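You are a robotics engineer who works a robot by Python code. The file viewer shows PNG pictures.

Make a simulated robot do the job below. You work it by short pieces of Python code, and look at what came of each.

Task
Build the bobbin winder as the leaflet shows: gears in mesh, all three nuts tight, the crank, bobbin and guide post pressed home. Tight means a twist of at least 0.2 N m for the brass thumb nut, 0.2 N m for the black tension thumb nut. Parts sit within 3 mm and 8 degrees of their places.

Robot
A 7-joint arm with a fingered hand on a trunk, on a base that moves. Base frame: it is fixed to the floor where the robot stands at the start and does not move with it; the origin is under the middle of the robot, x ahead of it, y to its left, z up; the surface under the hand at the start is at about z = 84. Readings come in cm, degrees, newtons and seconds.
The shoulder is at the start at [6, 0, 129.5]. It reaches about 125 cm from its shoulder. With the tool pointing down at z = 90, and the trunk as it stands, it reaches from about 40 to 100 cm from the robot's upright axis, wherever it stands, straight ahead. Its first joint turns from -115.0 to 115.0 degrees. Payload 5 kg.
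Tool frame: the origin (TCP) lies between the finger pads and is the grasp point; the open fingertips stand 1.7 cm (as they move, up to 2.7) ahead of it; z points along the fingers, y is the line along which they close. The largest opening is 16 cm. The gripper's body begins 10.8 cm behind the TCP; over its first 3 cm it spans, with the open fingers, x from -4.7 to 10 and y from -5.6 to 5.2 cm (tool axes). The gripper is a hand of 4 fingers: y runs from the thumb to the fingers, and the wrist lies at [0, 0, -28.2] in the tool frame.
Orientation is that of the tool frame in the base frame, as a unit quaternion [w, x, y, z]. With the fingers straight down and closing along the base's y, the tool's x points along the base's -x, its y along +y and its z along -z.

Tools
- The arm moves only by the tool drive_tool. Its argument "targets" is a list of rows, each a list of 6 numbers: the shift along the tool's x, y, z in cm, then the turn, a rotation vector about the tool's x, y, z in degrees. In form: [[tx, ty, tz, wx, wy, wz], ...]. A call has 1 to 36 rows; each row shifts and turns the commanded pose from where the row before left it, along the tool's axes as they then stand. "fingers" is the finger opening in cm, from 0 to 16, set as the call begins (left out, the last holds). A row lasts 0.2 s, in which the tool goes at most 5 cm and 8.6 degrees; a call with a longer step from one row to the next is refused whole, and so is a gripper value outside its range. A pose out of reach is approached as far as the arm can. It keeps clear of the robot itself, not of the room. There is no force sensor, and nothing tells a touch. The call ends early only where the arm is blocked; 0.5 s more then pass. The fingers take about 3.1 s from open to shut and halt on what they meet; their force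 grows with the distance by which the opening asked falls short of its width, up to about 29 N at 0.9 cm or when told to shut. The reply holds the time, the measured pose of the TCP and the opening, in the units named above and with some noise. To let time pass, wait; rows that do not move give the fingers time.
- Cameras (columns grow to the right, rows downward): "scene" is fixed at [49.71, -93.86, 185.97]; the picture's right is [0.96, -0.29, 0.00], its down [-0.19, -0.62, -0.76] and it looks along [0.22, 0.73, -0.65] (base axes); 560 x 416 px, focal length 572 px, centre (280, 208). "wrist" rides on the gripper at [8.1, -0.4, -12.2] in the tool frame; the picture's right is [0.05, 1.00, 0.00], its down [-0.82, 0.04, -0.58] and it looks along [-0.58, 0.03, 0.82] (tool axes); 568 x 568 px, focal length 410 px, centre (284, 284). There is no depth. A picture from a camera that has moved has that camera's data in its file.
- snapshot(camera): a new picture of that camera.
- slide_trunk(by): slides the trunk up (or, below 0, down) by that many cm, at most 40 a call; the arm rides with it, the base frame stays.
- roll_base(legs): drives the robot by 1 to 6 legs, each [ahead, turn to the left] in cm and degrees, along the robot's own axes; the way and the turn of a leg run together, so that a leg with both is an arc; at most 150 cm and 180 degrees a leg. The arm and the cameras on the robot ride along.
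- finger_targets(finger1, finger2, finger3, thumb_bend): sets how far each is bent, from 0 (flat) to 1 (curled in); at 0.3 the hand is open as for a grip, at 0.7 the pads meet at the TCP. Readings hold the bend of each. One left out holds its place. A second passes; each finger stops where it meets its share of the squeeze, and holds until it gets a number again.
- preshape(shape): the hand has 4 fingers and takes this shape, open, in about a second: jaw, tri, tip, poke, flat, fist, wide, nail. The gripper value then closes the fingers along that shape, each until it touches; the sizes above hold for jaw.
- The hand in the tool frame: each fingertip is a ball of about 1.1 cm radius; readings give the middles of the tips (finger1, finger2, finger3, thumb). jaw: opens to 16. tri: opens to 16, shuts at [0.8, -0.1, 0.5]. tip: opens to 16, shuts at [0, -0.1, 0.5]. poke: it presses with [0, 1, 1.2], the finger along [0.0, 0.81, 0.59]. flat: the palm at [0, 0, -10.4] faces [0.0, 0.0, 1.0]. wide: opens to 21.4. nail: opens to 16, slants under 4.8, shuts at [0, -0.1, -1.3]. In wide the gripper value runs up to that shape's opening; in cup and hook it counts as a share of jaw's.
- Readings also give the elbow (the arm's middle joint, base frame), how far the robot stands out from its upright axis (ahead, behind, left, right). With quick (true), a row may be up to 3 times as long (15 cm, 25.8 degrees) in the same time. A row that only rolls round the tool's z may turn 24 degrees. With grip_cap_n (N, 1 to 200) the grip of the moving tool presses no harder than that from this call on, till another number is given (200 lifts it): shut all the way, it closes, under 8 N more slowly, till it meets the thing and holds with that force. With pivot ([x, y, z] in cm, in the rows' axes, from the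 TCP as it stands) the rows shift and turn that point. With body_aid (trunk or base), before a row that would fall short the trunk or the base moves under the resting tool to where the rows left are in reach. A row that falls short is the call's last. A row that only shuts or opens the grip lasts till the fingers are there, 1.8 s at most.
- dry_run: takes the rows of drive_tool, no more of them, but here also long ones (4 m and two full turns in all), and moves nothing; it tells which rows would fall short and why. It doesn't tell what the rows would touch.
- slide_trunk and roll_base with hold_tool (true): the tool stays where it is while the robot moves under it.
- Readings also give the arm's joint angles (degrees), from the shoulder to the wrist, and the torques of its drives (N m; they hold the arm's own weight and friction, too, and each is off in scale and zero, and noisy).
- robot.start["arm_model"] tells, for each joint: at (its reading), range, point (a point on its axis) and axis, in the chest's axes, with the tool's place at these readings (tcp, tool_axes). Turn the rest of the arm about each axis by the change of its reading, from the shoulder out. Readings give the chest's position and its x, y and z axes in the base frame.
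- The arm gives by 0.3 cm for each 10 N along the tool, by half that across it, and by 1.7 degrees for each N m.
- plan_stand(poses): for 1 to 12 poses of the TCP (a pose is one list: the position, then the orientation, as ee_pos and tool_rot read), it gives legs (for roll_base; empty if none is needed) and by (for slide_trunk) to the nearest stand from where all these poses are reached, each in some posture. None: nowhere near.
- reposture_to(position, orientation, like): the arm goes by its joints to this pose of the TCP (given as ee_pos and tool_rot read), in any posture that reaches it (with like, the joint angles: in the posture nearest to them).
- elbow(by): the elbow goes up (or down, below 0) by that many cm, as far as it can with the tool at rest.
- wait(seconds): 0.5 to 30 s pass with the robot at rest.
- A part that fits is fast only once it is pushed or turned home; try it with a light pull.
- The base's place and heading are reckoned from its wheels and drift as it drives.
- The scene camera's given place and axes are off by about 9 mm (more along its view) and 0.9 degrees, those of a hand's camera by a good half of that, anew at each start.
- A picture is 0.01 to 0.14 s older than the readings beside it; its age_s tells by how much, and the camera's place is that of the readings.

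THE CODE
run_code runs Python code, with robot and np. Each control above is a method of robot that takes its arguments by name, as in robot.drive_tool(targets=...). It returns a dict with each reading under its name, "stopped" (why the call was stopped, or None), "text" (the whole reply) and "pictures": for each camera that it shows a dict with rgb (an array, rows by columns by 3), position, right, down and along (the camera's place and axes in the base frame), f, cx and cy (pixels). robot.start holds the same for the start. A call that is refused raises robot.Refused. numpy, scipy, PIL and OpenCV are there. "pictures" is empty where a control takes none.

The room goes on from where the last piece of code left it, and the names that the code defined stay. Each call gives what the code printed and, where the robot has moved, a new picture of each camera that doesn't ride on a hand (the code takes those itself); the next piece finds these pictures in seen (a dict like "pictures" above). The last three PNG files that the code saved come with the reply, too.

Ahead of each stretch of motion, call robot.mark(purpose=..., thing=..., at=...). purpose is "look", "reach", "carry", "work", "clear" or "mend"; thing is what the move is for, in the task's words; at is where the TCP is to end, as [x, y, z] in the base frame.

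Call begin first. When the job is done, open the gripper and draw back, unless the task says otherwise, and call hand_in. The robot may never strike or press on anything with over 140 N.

Request:
begin()

```text
The code runs in /workdir/runs/start0.
clock: 0.0
ee_pos: [63.21, 34.16, 115.35]
tool_rot: [0.0, 0.0, 1.0, 0.0]
grip_width: 16.01
shape: jaw
bend: [0.3, 0.3, 0.3, 0.3]
fingertips: [[3.0, 9.08, 0.75], [-0.05, 8.98, 0.68], [-3.01, 9.03, 0.74], [0.01, -9.26, 0.4]]
joint angles: [-8.1, 33.7, 30.6, 100.4, -21.1, 51.7, -42.2]
joint torques: [-3.25, -38.44, 6.91, -14.1, 0.05, -0.31, -0.56]
elbow: [36.38, 6.43, 169.34]
trunk travel left (down, up): [-65.0, 34.0]
robot x, y, heading: [-0.17, -0.35, -0.3]
stands out: [70.0, 31.0, 44.4, 35.0]
chest position: [0.01, -0.07, 129.47]
chest axes: [[1.0, 0.0, -0.0001], [0.0, 1.0, -0.0002], [0.0001, 0.0002, 1.0]]
at 0 s; pictures: scene
```

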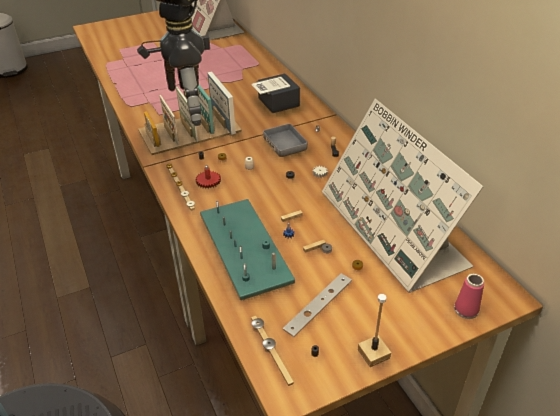

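```python
import numpy as np, os
from PIL import Image
print(os.getcwd())
s=robot.start
for k,v in s.items():
    if k!='pictures': print(k, v)
print({k:{a:b for a,b in v.items() if a!='rgb'} for k,v in s['pictures'].items()})
im=Image.fromarray(s['pictures']['scene']['rgb'])
im.resize((1680,1248),Image.LANCZOS).save('scene0.png')
r=robot.snapshot(camera='wrist')
print(r.keys())
print({k:{a:b for a,b in v.items() if a!='rgb'} for k,v in r['pictures'].items()})
Image.fromarray(r['pictures']['wrist']['rgb']).resize((1136,1136),Image.LANCZOS).save('w0.png')
```

```text
/workdir/runs/start0
stopped None
text clock: 0.0
ee_pos: [63.21, 34.16, 115.35]
tool_rot: [0.0, 0.0, 1.0, 0.0]
grip_width: 16.01
shape: jaw
bend: [0.3, 0.3, 0.3, 0.3]
fingertips: [[3.0, 9.08, 0.75], [-0.05, 8.98, 0.68], [-3.01, 9.03, 0.74], [0.01, -9.26, 0.4]]
joint angles: [-8.1, 33.7, 30.6, 100.4, -21.1, 51.7, -42.2]
joint torques: [-3.25, -38.44, 6.91, -14.1, 0.05, -0.31, -0.56]
elbow: [36.38, 6.43, 169.34]
trunk travel left (down, up): [-65.0, 34.0]
robot x, y, heading: [-0.17, -0.35, -0.3]
stands out: [70.0, 31.0, 44.4, 35.0]
chest position: [0.01, -0.07, 129.47]
chest axes: [[1.0, 0.0, -0.0001], [0.0, 1.0, -0.0002], [0.0001, 0.0002, 1.0]]
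clock 0.0
ee_pos [63.21, 34.16, 115.35]
tool_rot [0.0, 0.0, 1.0, 0.0]
grip_width 16.01
shape jaw
bend [0.3, 0.3, 0.3, 0.3]
fingertips [[3.0, 9.08, 0.75], [-0.05, 8.98, 0.68], [-3.01, 9.03, 0.74], [0.01, -9.26, 0.4]]
joint angles [-8.1, 33.7, 30.6, 100.4, -21.1, 51.7, -42.2]
joint torques [-3.25, -38.44, 6.91, -14.1, 0.05, -0.31, -0.56]
elbow [36.38, 6.43, 169.34]
trunk travel left (down, up) [-65.0, 34.0]
robot x, y, heading [-0.17, -0.35, -0.3]
stands out [70.0, 31.0, 44.4, 35.0]
chest position [0.01, -0.07, 129.47]
chest axes [[1.0, 0.0, -0.0001], [0.0, 1.0, -0.0002], [0.0001, 0.0002, 1.0]]
arm_model {'at': [-8.15, 33.69, 30.6, 100.45, -21.12, 51.65, -42.18], 'range': [[-112.0, 112.0], [-18.0, 155.0], [-147.0, 147.0], [2.0, 147.0], [-164.0, 164.0], [-115.0, 115.0], [-172.0, 172.0]], 'point': [[5.99, -0.02, -9.99], [5.99, -0.02, 0.01], [14.21, 1.15, 12.47], [36.15, 6.51, 39.49], [46.75, 15.89, 33.5], [63.25, 34.1, 14.06], [63.25, 34.1, 7.06]], 'axis': [[0.0001, 0.0002, -1.0], [-0.1417, 0.9899, 0.0002], [0.549, 0.0784, 0.8321], [-0.5413, 0.7919, 0.2825], [0.5267, 0.5813, -0.6203], [-0.7411, 0.6714, -0.0002], [0.0003, 0.0, -1.0]], 'slides': [False, False, False, False, False, False, False], 'tcp': [63.26, 34.1, -14.11], 'tool_axes': [[-1.0, -0.0002, -0.0003], [-0.0002, 1.0, 0.0], [0.0003, 0.0, -1.0]]}
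{'scene': {'position': array([ 49.71, -93.86, 185.97]), 'right': array([ 0.9575, -0.2884,  0.    ]), 'down': array([-0.1868, -0.6201, -0.7619]), 'along': array([ 0.2198,  0.7296, -0.6477]), 'f': 571.5, 'cx': 280.0, 'cy': 208.0, 'age_s': 0.082}, 'wrist': {'position': array([ 55.08,  33.73, 127.58]), 'right': array([-5.320e-02,  9.986e-01,  4.000e-04]), 'down': array([0.8146, 0.0432, 0.5784]), 'along': array([ 0.5776,  0.0311, -0.8157]), 'f': 410.1, 'cx': 284.0, 'cy': 284.0, 'age_s': 0.039}}
dict_keys(['stopped', 'text', 'taken', 'pictures'])
{'wrist': {'position': array([ 55.08,  33.73, 127.58]), 'right': array([-5.320e-02,  9.986e-01,  4.000e-04]), 'down': array([0.8146, 0.0432, 0.5784]), 'along': array([ 0.5776,  0.0311, -0.8157]), 'f': 410.1, 'cx': 284.0, 'cy': 284.0, 'age_s': 0.039}}
at 0 s; pictures: scene0.png, w0.png
```

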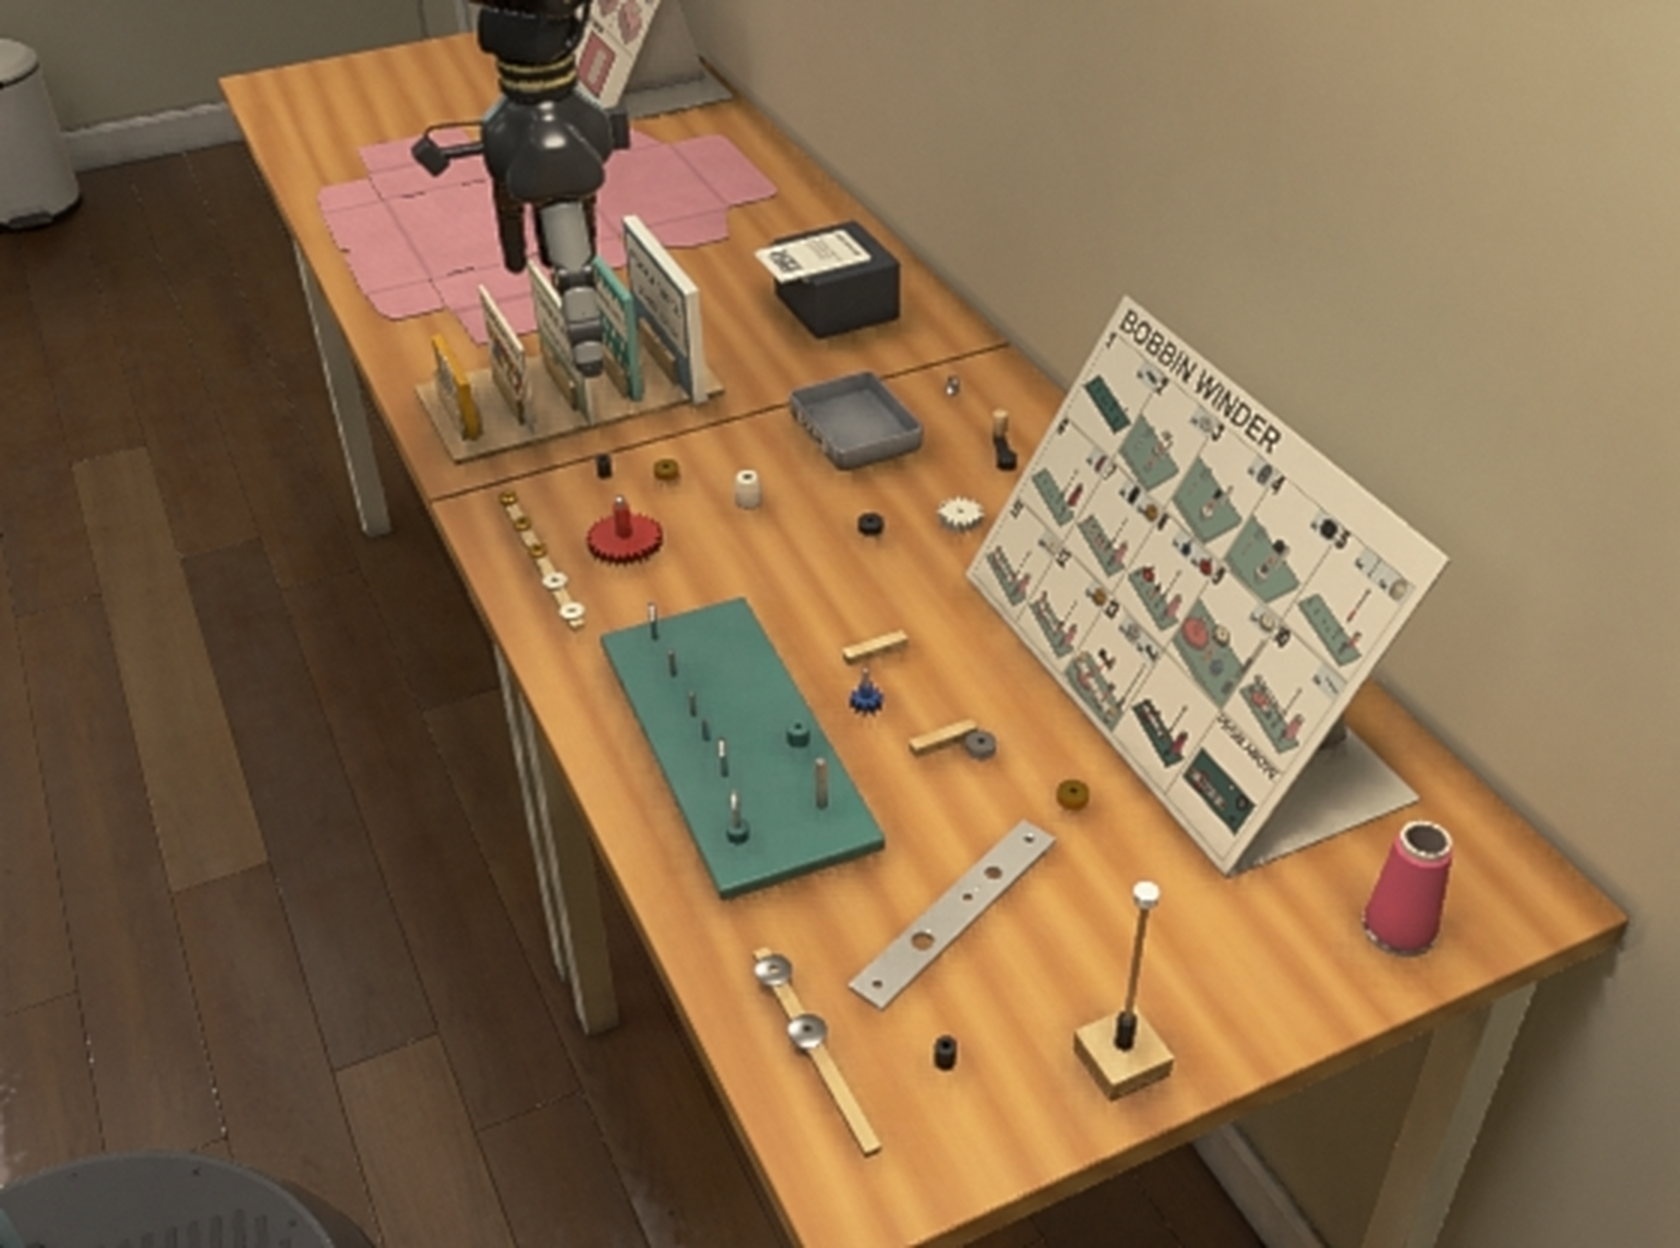

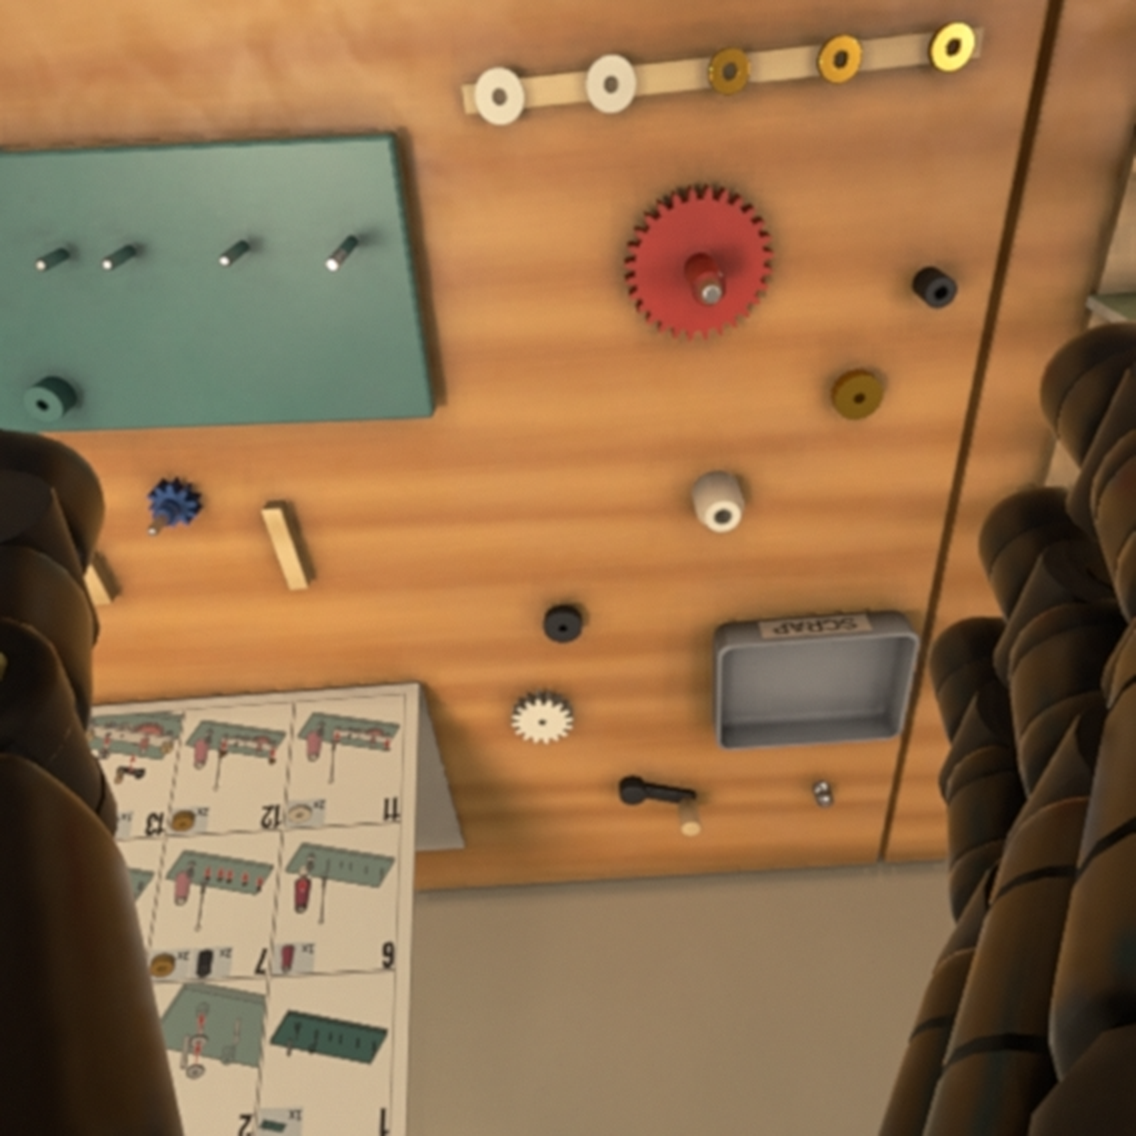

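```python
import numpy as np, cv2, time
from PIL import Image
from scipy.spatial.transform import Rotation as Rot
np.set_printoptions(precision=2,suppress=True)
def snap(cam='wrist',n=4):
    ps=[robot.snapshot(camera=cam)['pictures'][cam] for i in range(n)]
    p=dict(ps[-1]); p['rgb']=np.mean([q['rgb'].astype(float) for q in ps],0)
    for k in ('position','right','down','along'): p[k]=np.mean([q[k] for q in ps],0)
    return p
def ray(p,u,v):
    d=np.array(p['along'])+np.array(p['right'])*(u-p['cx'])/p['f']+np.array(p['down'])*(v-p['cy'])/p['f']
    return np.array(p['position'],float),d/np.linalg.norm(d)
def onz(p,u,v,z):
    o,d=ray(p,u,v); return o+d*(z-o[2])/d[2]
def proj(p,X):
    d=np.array(X,float)-p['position']; zz=d@p['along']
    return np.stack([p['cx']+p['f']*(d@p['right'])/zz,p['cy']+p['f']*(d@p['down'])/zz],-1)
def tri(obs):
    A=np.zeros((3,3));b=np.zeros(3)
    for p,u,v in obs:
        o,d=ray(p,u,v);M=np.eye(3)-np.outer(d,d);A+=M;b+=M@o
    X=np.linalg.solve(A,b)
    return X,[float(np.linalg.norm(np.cross(X-ray(p,u,v)[0],ray(p,u,v)[1]))) for p,u,v in obs]
def save(p,name,box=None,k=2,rot=False,grid=0,gam=1.0):
    a=p['rgb'] if isinstance(p,dict) else p
    a=np.clip(a,0,255).astype(np.float32)
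    if gam!=1: a=255*(a/255)**gam
    x0,y0,x1,y1=box if box else (0,0,a.shape[1],a.shape[0])
    c=cv2.resize(a[y0:y1,x0:x1],None,fx=k,fy=k,interpolation=cv2.INTER_CUBIC)
    c=np.ascontiguousarray(np.clip(c,0,255).astype(np.uint8))
    if grid:
        for x in range((x0+grid-1)//grid*grid,x1,grid):
            X=int((x-x0+.5)*k); cv2.line(c,(X,0),(X,8),(0,255,255),1); cv2.putText(c,str(x),(X+2,18),0,0.4,(0,255,255),1)
        for y in range((y0+grid-1)//grid*grid,y1,grid):
            Y=int((y-y0+.5)*k); cv2.line(c,(0,Y),(8,Y),(0,255,255),1); cv2.putText(c,str(y),(10,Y+4),0,0.4,(0,255,255),1)
    if rot: c=c[::-1,::-1]
    Image.fromarray(c).save(name)
S0=snap('scene',12); W0=snap('wrist',12)
save(S0,'a.png',(310,90,500,300),6)
save(W0,'b.png',(30,330,240,568),5,rot=True)
save(S0,'c.png',(150,110,400,400),5,grid=20)
pairs={'redtop':((619.5,498),(711,293)),'white':((748,476),(723,516)),'blacknut':((871,519),(563,627)),'idler':((961,510),(542,722)),'brass':((666,465),(859,398)),'spacer':((604,458),(941,292)),'basecorner':((745,599),(433,414)),'basecorner2':((602,636),(392,135)),'leafBL':((968,575),(418,685)),'w1':((572,609),(499,96)),'bw':((508,497),(953,46))}
for k,(a,b) in pairs.items():
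    print(k,tri([(S0,a[0]/3-.33,a[1]/3-.33),(W0,b[0]/2-.25,b[1]/2-.25)]))
for k,a in {'leafBL':(968,575),'leafBR':(1228,873)}.items(): print(k,onz(S0,a[0]/3,a[1]/3,84))
```

```text
redtop (array([67.44, 41.38, 87.37]), [0.6010729994761672, 0.6010729994762002])
white (array([81.34, 44.7 , 84.87]), [0.3859622815371393, 0.38596228153714585])
blacknut (array([91.48, 35.39, 83.89]), [0.4055508745197318, 0.4055508745197533])
idler (array([100.61,  34.24,  83.94]), [0.287346785715409, 0.2873467857154156])
brass (array([74.18, 51.83, 82.88]), [0.4704303820121947, 0.4704303820122084])
spacer (array([67.99, 54.53, 83.19]), [0.64518836271859, 0.6451883627185663])
basecorner (array([76.24, 27.05, 83.8 ]), [0.607154852677276, 0.6071548526772872])
basecorner2 (array([62.13, 25.68, 83.98]), [0.8781266613191876, 0.8781266613191596])
leafBL (array([97.95, 24.97, 83.33]), [0.3497980876916704, 0.34979808769166254])
w1 (array([60.25, 30.72, 83.66]), [0.8489658889624235, 0.8489658889624305])
bw (array([57.21, 51.56, 82.71]), [0.8518714790645239, 0.8518714790645243])
leafBL [98.03 24.38 84.  ]
leafBR [104.75 -16.64  84.  ]
at 0 s; pictures: a.png, b.png, c.png
```

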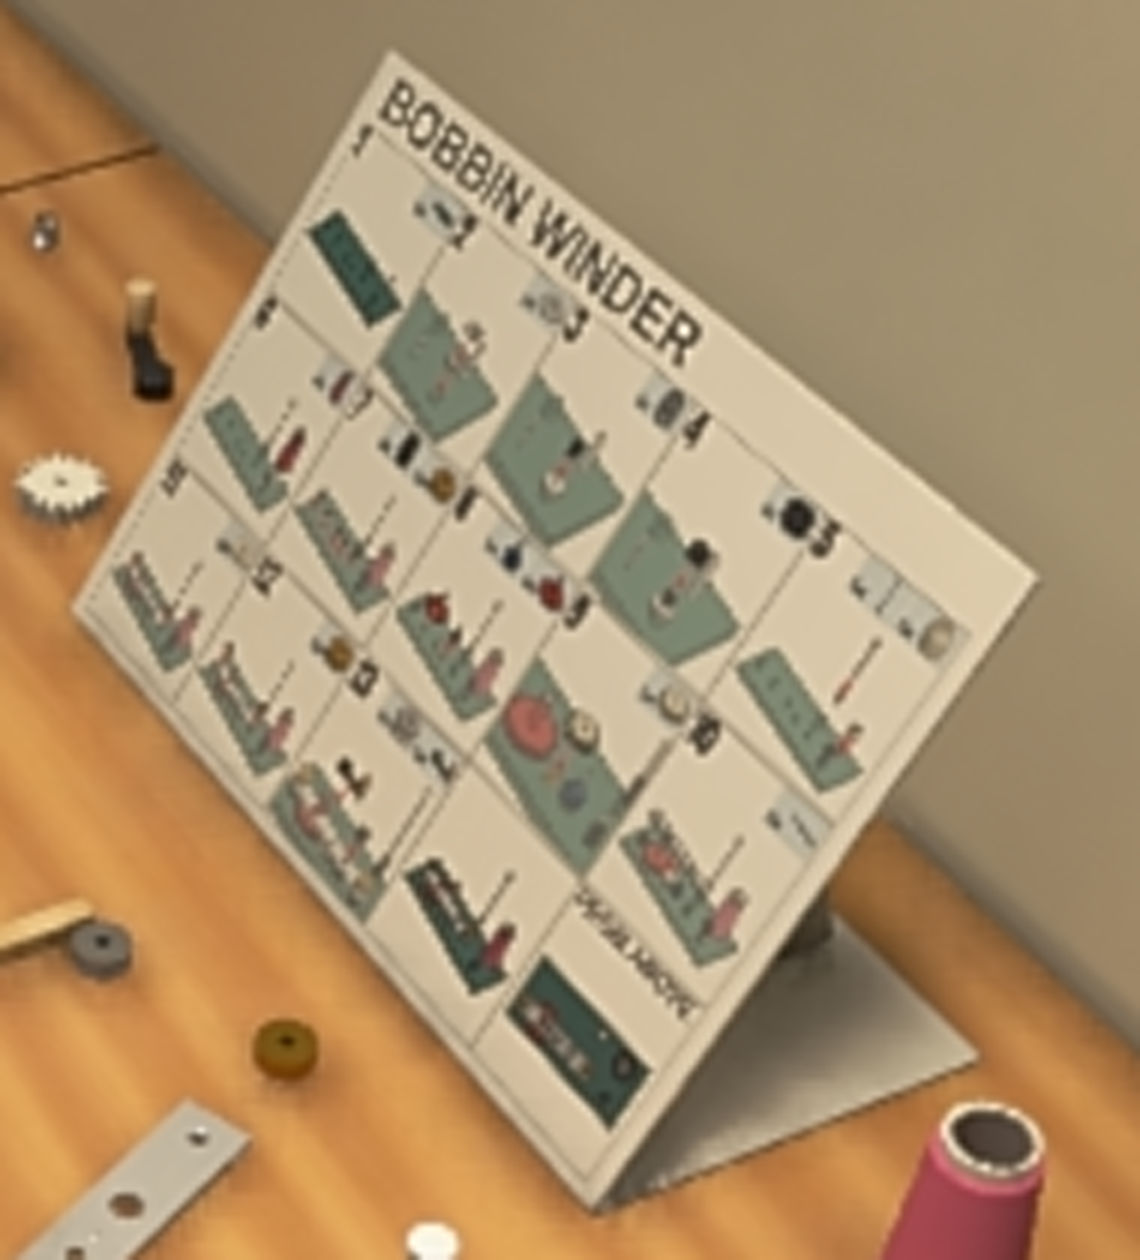

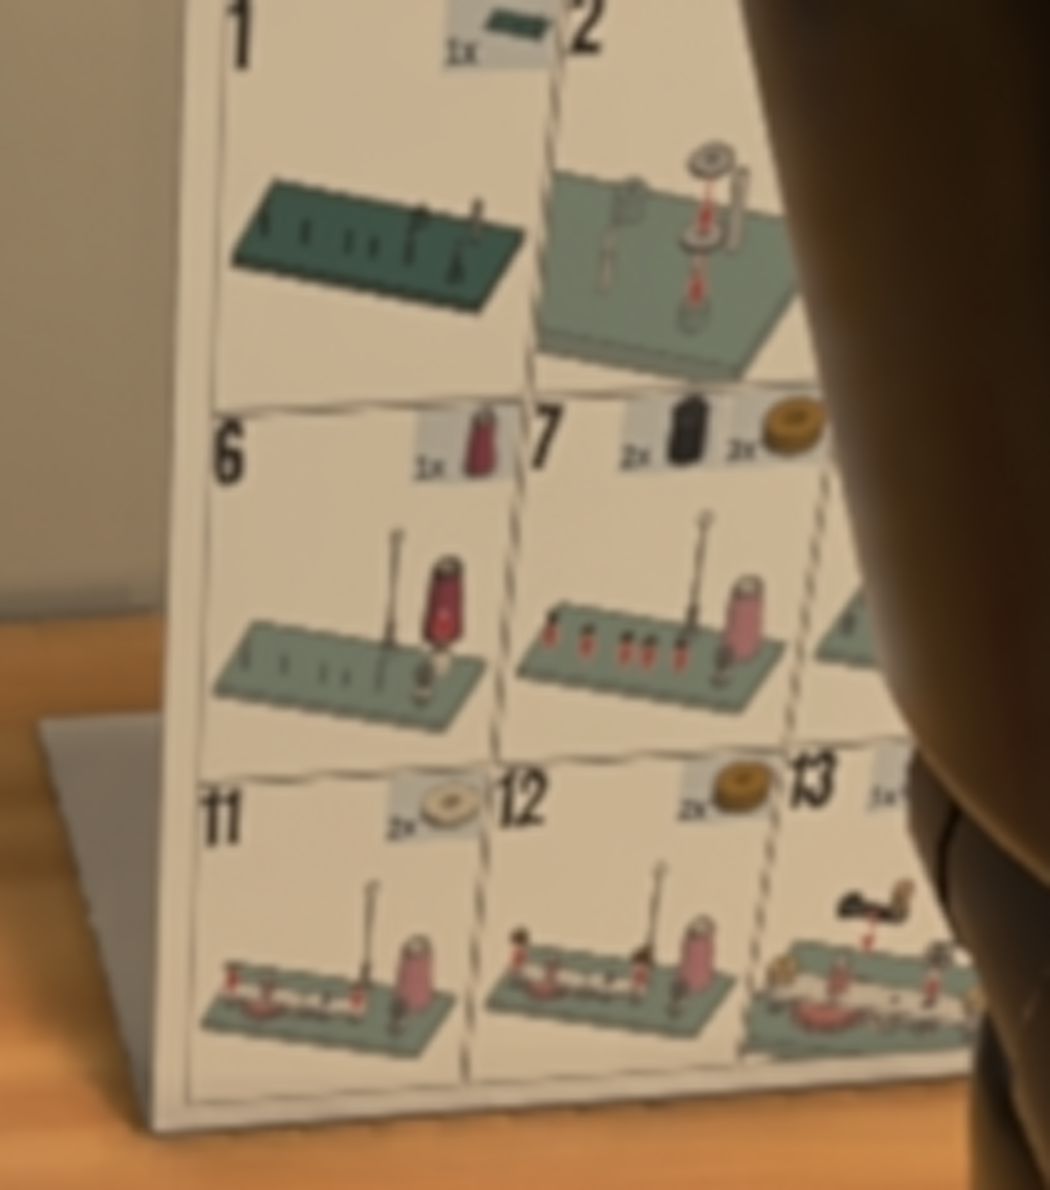

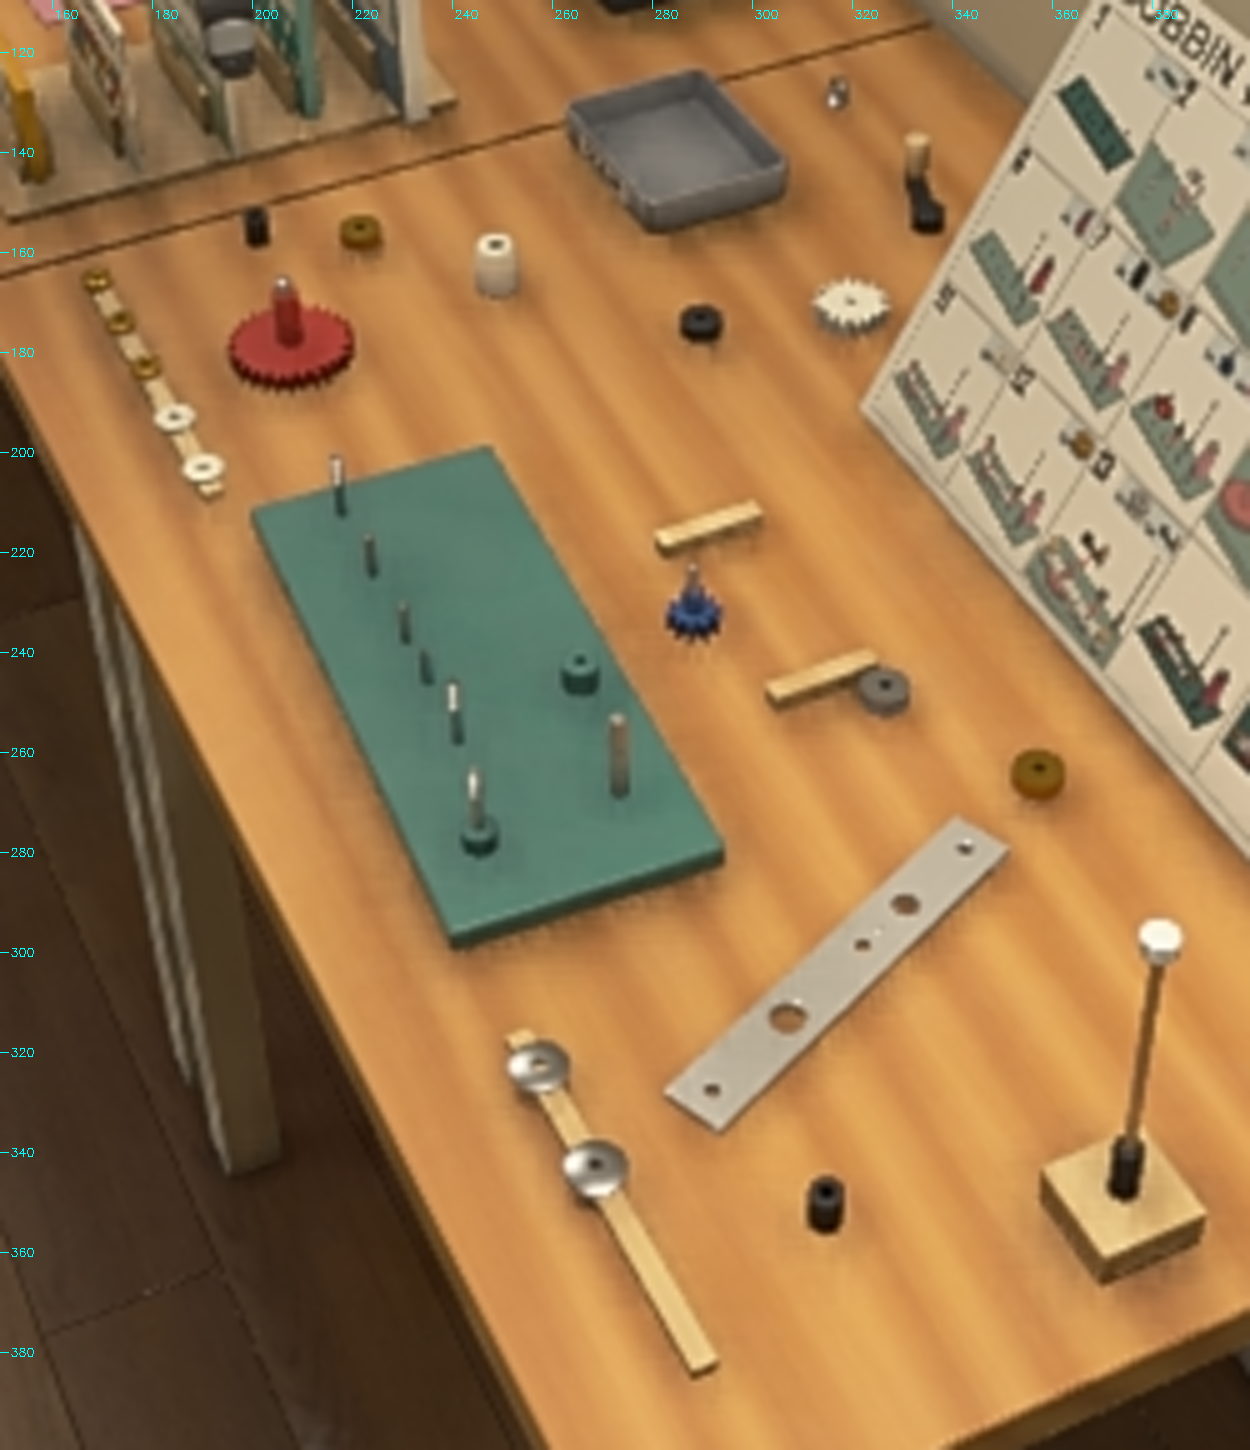

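```python
from scipy.optimize import least_squares
def sp(u,v,z=84): return onz(S0,u/3-.33,v/3-.33,z)
P={'disc1':(773,969,85),'disc2':(806,1030,85),'spacerR':(945,1043,86),'postbase':(1124,1046,86),'cone':(1402,930,84),'plateA':(877,985,84),'plateB':(1029,839,84),'brassR':(1072,790,85),'grey':(981,742,85),'blue':(866,700,85),'crank':(1005,455,85),'bobbin':(952,385,85),'idler':(961,510,85),'tstud':(737,830,86),'conepin':(821,806,85),'socket':(798,730,86.5),'tableFR':(1627,918,84),'edge1':(433,502,84),'edge2':(800,1245,84),'back':(1008,345,84)}
for k,(u,v,z) in P.items(): print(k,sp(u,v,z))
BL=sp(968,575);BR=sp(1228,873)
e=(BR-BL)/np.linalg.norm(BR-BL); n=np.cross([0,0,1],e)
def f(x):
    up=np.array([0,0,1])*np.cos(x[0])+n*np.sin(x[0])
    return np.r_[proj(S0,BL+up*x[1])-np.array([1125,296])/3,proj(S0,BR+up*x[1])-np.array([1448,559])/3]
o=least_squares(f,[.4,30]);print(np.degrees(o.x[0]),o.x[1],o.fun,n)
up=np.array([0,0,1])*np.cos(o.x[0])+n*np.sin(o.x[0]); LC=(BL+BR)/2+up*o.x[1]/2; LN=np.cross(e,up); print(LC,LN,up)
q=[0,0,1,0]
poses=[[*sp(*P[k])[:2],z,*q] for k in ['crank','bobbin','cone','disc2','postbase'] for z in (85,)]+[[57,52,85,*q],[60,30,85,*q],[108,-30,105,*q]]
print(robot.plan_stand(poses=poses))
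```

```text
disc1 [ 67.92 -16.09  85.  ]
disc2 [ 68.76 -22.01  85.  ]
spacerR [ 77.58 -26.58  86.  ]
postbase [ 89.47 -30.42  86.  ]
cone [114.79 -25.52  84.  ]
plateA [ 75.05 -18.95  84.  ]
plateB [91.1  -8.67 84.  ]
brassR [96.04 -5.49 85.  ]
grey [90.87  1.92 85.  ]
blue [83.16  9.66 85.  ]
crank [107.93  40.88  85.  ]
bobbin [107.18  55.01  85.  ]
idler [100.37  33.24  85.  ]
tstud [68.57 -2.8  86.  ]
conepin [75.91 -1.3  85.  ]
socket [76.12  6.25 86.5 ]
tableFR [131.88 -29.45  84.  ]
edge1 [50.63 51.04 84.  ]
edge2 [ 64.   -37.28  84.  ]
back [116.66  62.58  84.  ]
28.936270475041606 29.96934074869533 [ 0.08  0.03 -0.08 -0.04] [ 0.99  0.16 -0.  ]
[108.51   5.18  97.11] [-0.86 -0.14  0.48] [0.48 0.08 0.88]
{'stopped': None, 'text': 'legs: [[0.0, 9.5], [45.62, 0.0], [0.0, -39.5]]\nby: 20.0', 'legs': [[0.0, 9.5], [45.62, 0.0], [0.0, -39.5]], 'by': 20.0, 'pictures': {}}
at 0 s; pictures: scene
```

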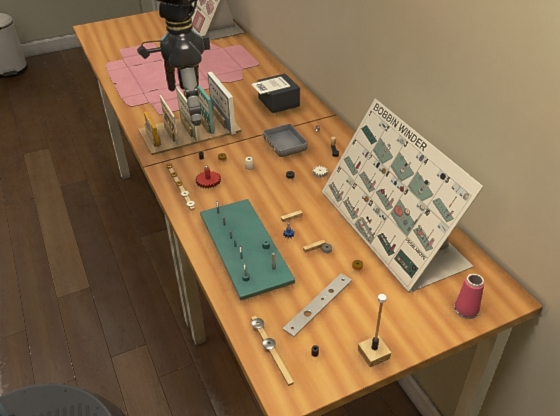

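```python
ps=[robot.snapshot(camera='wrist') for i in range(4)]
for r in ps: p=r['pictures']['wrist']; print(p['position'],np.round(p['along'],4).tolist(),p['age_s'])
print(ps[0]['text'],ps[0]['taken'])
def q2R(q): return Rot.from_quat([q[1],q[2],q[3],q[0]])
def R2q(R): x,y,z,w=R.as_quat(); return [w,x,y,z]
R0=q2R([0,0,1,0])
def ori(yaw=0,tilt=0,roll=0):
    # yaw about base z; tilt: fingers lean ahead (away from the camera side)
    return Rot.from_euler('z',yaw,degrees=True)*Rot.from_euler('y',-tilt,degrees=True)*Rot.from_euler('x',roll,degrees=True)*R0
class St: pass
st=St(); st.log=[]
def upd(r,reset=False):
    st.r=r; st.p=np.array(r['ee_pos'],float); st.R=q2R(r['tool_rot'])
    if reset: st.cp=st.p.copy(); st.cR=st.R
    return r
upd(robot.start,True)
def show(r=None):
    r=r or st.r
    print('t',r['clock'],'p',r['ee_pos'],'cmd-p',st.cp-st.p,'dR',np.degrees((st.cR*st.R.inv()).as_rotvec()),'grip',r['grip_width'],'stopped',r['stopped'])
    print('  j',r['joint angles'],'tq',r['joint torques'])
def rows_for(poses):
    rows=[];p,R=st.cp,st.cR
    for P,Q in poses:
        rows.append([*R.inv().apply(P-p),*np.degrees((R.inv()*Q).as_rotvec())]); p,R=P,Q
    return [[float(x) for x in r] for r in rows]
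def path(way,v=4.5,w=8.0,vend=None,blend=3.0):
    # way: list of (pos, rot or None); corners rounded; eased ends
    Ps=[st.cp];Rs=[st.cR]
    for P,Q in way: Ps.append(np.array(P,float)); Rs.append(Q if Q is not None else Rs[-1])
    dense=[]
    for i in range(len(Ps)-1):
        rv=(Rs[i].inv()*Rs[i+1]).as_rotvec()
        L=max(np.linalg.norm(Ps[i+1]-Ps[i])/v,np.degrees(np.linalg.norm(rv))/w,1e-6)
        n=max(2,int(L*20))
        for t in np.arange(n)/n: dense.append((Ps[i]+(Ps[i+1]-Ps[i])*t,Rs[i]*Rot.from_rotvec(rv*t)))
    dense.append((Ps[-1],Rs[-1]))
    X=np.array([d[0] for d in dense]); N=len(X)
    h=int(blend/v*20)
    if h>0 and len(way)>1:
        X=np.array([X[i-min(h,i,N-1-i):i+min(h,i,N-1-i)+1].mean(0) for i in range(N)])
    ds=np.array([max(np.linalg.norm(X[i+1]-X[i])/v,np.degrees((dense[i][1].inv()*dense[i+1][1]).magnitude())/w) for i in range(N-1)])
    S=np.r_[0,np.cumsum(ds)];T=S[-1]
    for n in range(1,400):
        wt=np.minimum(1,np.minimum((np.arange(n)+1)/2.,(n-np.arange(n))/2.5))
        if T/wt.sum()*wt.max()<=1.0: break
    out=[]
    for s_ in np.cumsum(wt)/wt.sum()*T:
        i=min(max(np.searchsorted(S,s_)-1,0),N-2); t=min(1,(s_-S[i])/max(ds[i],1e-9))
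        out.append((X[i]+(X[i+1]-X[i])*t,dense[i][1]*Rot.from_rotvec((dense[i][1].inv()*dense[i+1][1]).as_rotvec()*t)))
    out[-1]=(Ps[-1],Rs[-1])
    return out
def run(poses,quiet=False,**kw):
    for i in range(0,len(poses),36):
        ch=poses[i:i+36]
        r=robot.drive_tool(targets=rows_for(ch),**kw)
        st.cp,st.cR=np.array(ch[-1][0],float),ch[-1][1]; upd(r)
        if r['stopped']: print('STOPPED',r['text']); upd(r,True); break
    if not quiet: show()
    return r
def go(way,v=4.5,w=8.0,blend=3.0,**kw): return run(path(way,v,w,blend=blend),**kw)
def dry(way,v=4.5,w=8.0):
    ps=path(way,v,w); print(len(ps),robot.dry_run(targets=rows_for(ps[:36]))['text'])
PICS={}
def look(name,n=6):
    p=snap('wrist',n); p['tp']=st.p.copy(); p['tR']=st.R; p['cp']=st.cp.copy(); p['cR']=st.cR; p['tips']=np.array(st.r['fingertips']); PICS[name]=p; return p
CAMT=np.array([8.1,-.4,-12.2])
robot.mark(purpose='reach',thing='a stand from which all parts of the bobbin winder are in reach',at=[83.5,34,115.3])
r=upd(robot.roll_base(legs=[[20.5,0]]),True); print(r['text'])
print(r['pictures'].keys())
A0=look('A0'); save(A0,'a.png',k=2,rot=True)
```

```text
[ 55.08  33.73 127.58] [0.5776, 0.0311, -0.8157] 0.039
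[ 55.08  33.73 127.58] [0.5776, 0.0311, -0.8157] 0.039
[ 55.08  33.73 127.58] [0.5776, 0.0311, -0.8157] 0.039
[ 55.08  33.73 127.58] [0.5776, 0.0311, -0.8157] 0.039
taken 
clock: 3.7
ee_pos: [70.54, 34.17, 115.41]
tool_rot: [0.0, 0.0, 1.0, 0.0]
grip_width: 16.01
shape: jaw
bend: [0.3, 0.3, 0.3, 0.3]
fingertips: [[2.97, 8.97, 0.66], [0.01, 9.02, 0.55], [-3.01, 9.05, 0.61], [0.01, -9.26, 0.4]]
joint angles: [-8.1, 33.7, 30.6, 100.5, -21.1, 51.6, -42.2]
joint torques: [-3.7, -37.44, 5.79, -13.34, 0.17, -0.25, -0.63]
elbow: [43.37, 6.53, 168.78]
trunk travel left (down, up): [-65.0, 34.0]
robot x, y, heading: [7.24, -0.21, -0.1]
stands out: [70.0, 31.0, 44.4, 35.0]
chest position: [7.24, 0.06, 129.62]
chest axes: [[1.0, -0.001, 0.0], [0.001, 1.0, -0.0002], [0.0, 0.0002, 1.0]]
stopped in leg 1: the robot was blocked; the commanded pose is now the measured one
dict_keys([])
at 4 s; pictures: scene, a.png
```

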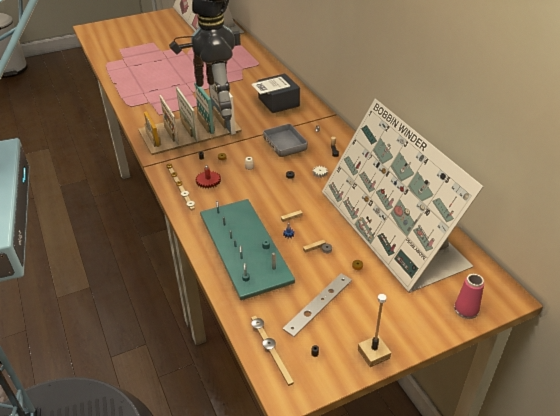

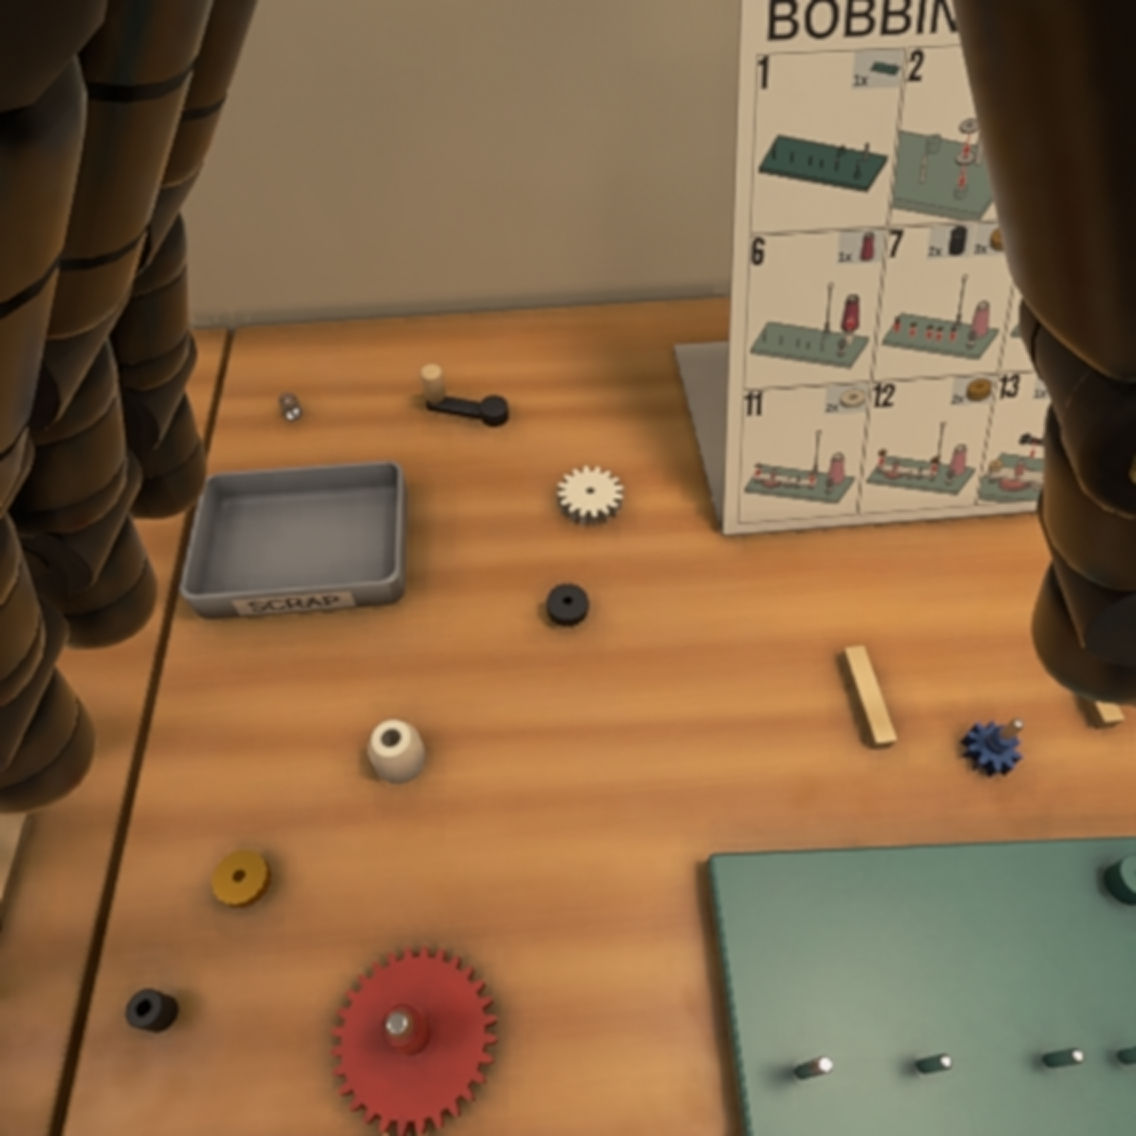

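```python
S1=snap('scene',12)
d=np.abs(S1['rgb']-S0['rgb']).sum(2)
save(np.dstack([d*3]*3),'a.png',k=2)
save(S1,'b.png',(0,120,300,416),4,gam=0.55,grid=20)
for nm,(u,v) in {'leg1':(200,343),'leg2':(125,178)}.items(): print(nm,onz(S1,u,v,0))
for z in (10,20,30,40): print(z,onz(S1,140,412,z),onz(S1,70,379,z))
```

```text
leg1 [59.07 46.23  0.  ]
leg2 [ 40.5  163.31   0.  ]
10 [34.13 16.91 10.  ] [11.94 36.77 10.  ]
20 [35.01 10.61 20.  ] [14.09 29.34 20.  ]
30 [35.9   4.32 30.  ] [16.24 21.92 30.  ]
40 [36.78 -1.98 40.  ] [18.38 14.5  40.  ]
at 4 s; pictures: a.png, b.png
```

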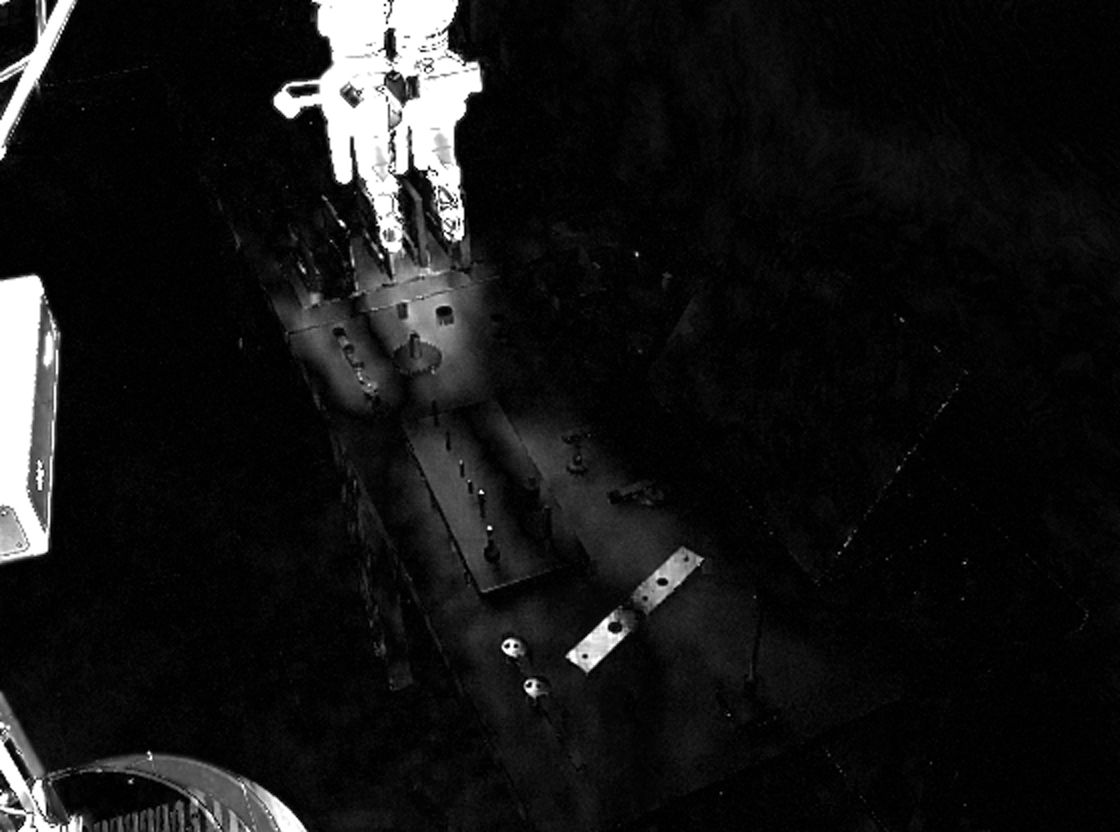

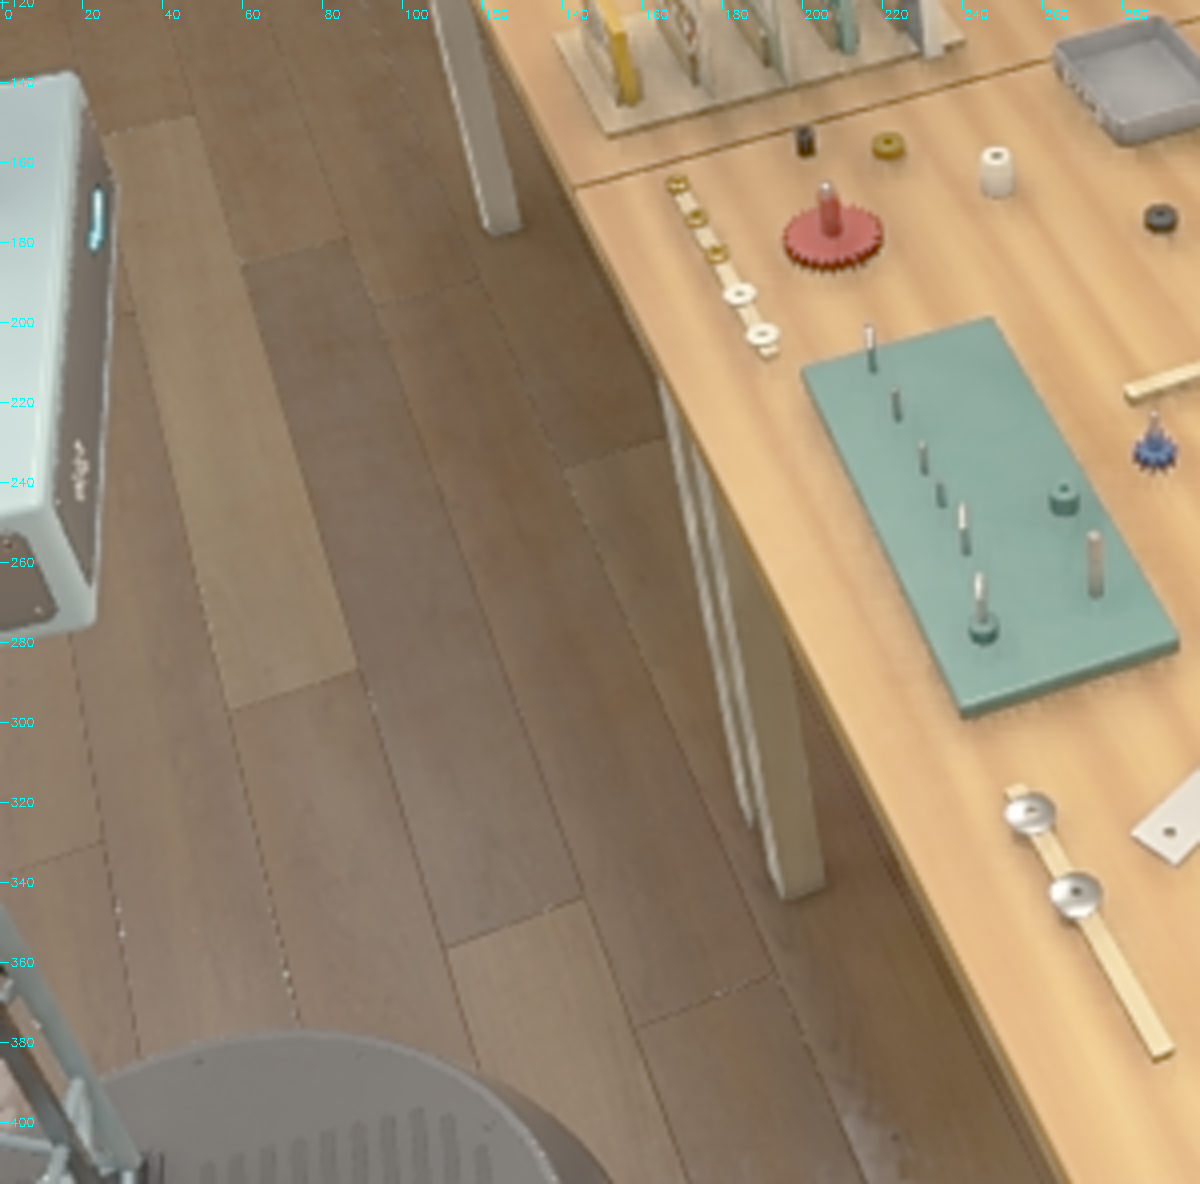

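```python
Rv=ori(9,20)
al=Rv.apply([-.578,.03,.816])
eL=np.array([-.16,.987,0])
def viewpos(c,d=25): return c-al*d-Rv.apply(CAMT)
p1=viewpos(LC+eL*9-up*1.0); p2=viewpos(LC-eL*11-up*1.0)
print(p1,p2,(p1-LC)@LN)
robot.mark(purpose='look',thing='leaflet',at=p1.tolist())
go([(p1,Rv)])
L1=look('L1',8); save(L1,'a.png',k=2.5,rot=True)
go([(p2,Rv)]) if not robot.mark(purpose='look',thing='leaflet',at=p2.tolist()) or True else None
L2=look('L2',8); save(L2,'b.png',k=2.5,rot=True)
```

```text
[ 97.99  12.27 101.77] [101.19  -7.47 101.77] 10.341934911262046
t 6.1 p [97.84, 12.25, 101.73] cmd-p [0.15 0.02 0.04] dR [ 0.22 -0.23 -0.05] grip 16.01 stopped None
  j [6.6, 52.2, 22.8, 86.1, -36.3, 28.4, -64.5] tq [-3.08, -49.04, 6.65, -13.52, -0.17, -0.88, -0.63]
t 7.6 p [100.92, -7.41, 101.59] cmd-p [ 0.27 -0.06  0.18] dR [ 0.11 -0.35 -0.07] grip 16.01 stopped None
  j [24.1, 56.2, 29.1, 80.7, -34.4, 31.7, -82.9] tq [-4.07, -50.56, 10.01, -13.5, 0.0, -0.9, -0.53]
at 8 s; pictures: scene, a.png, b.png
```

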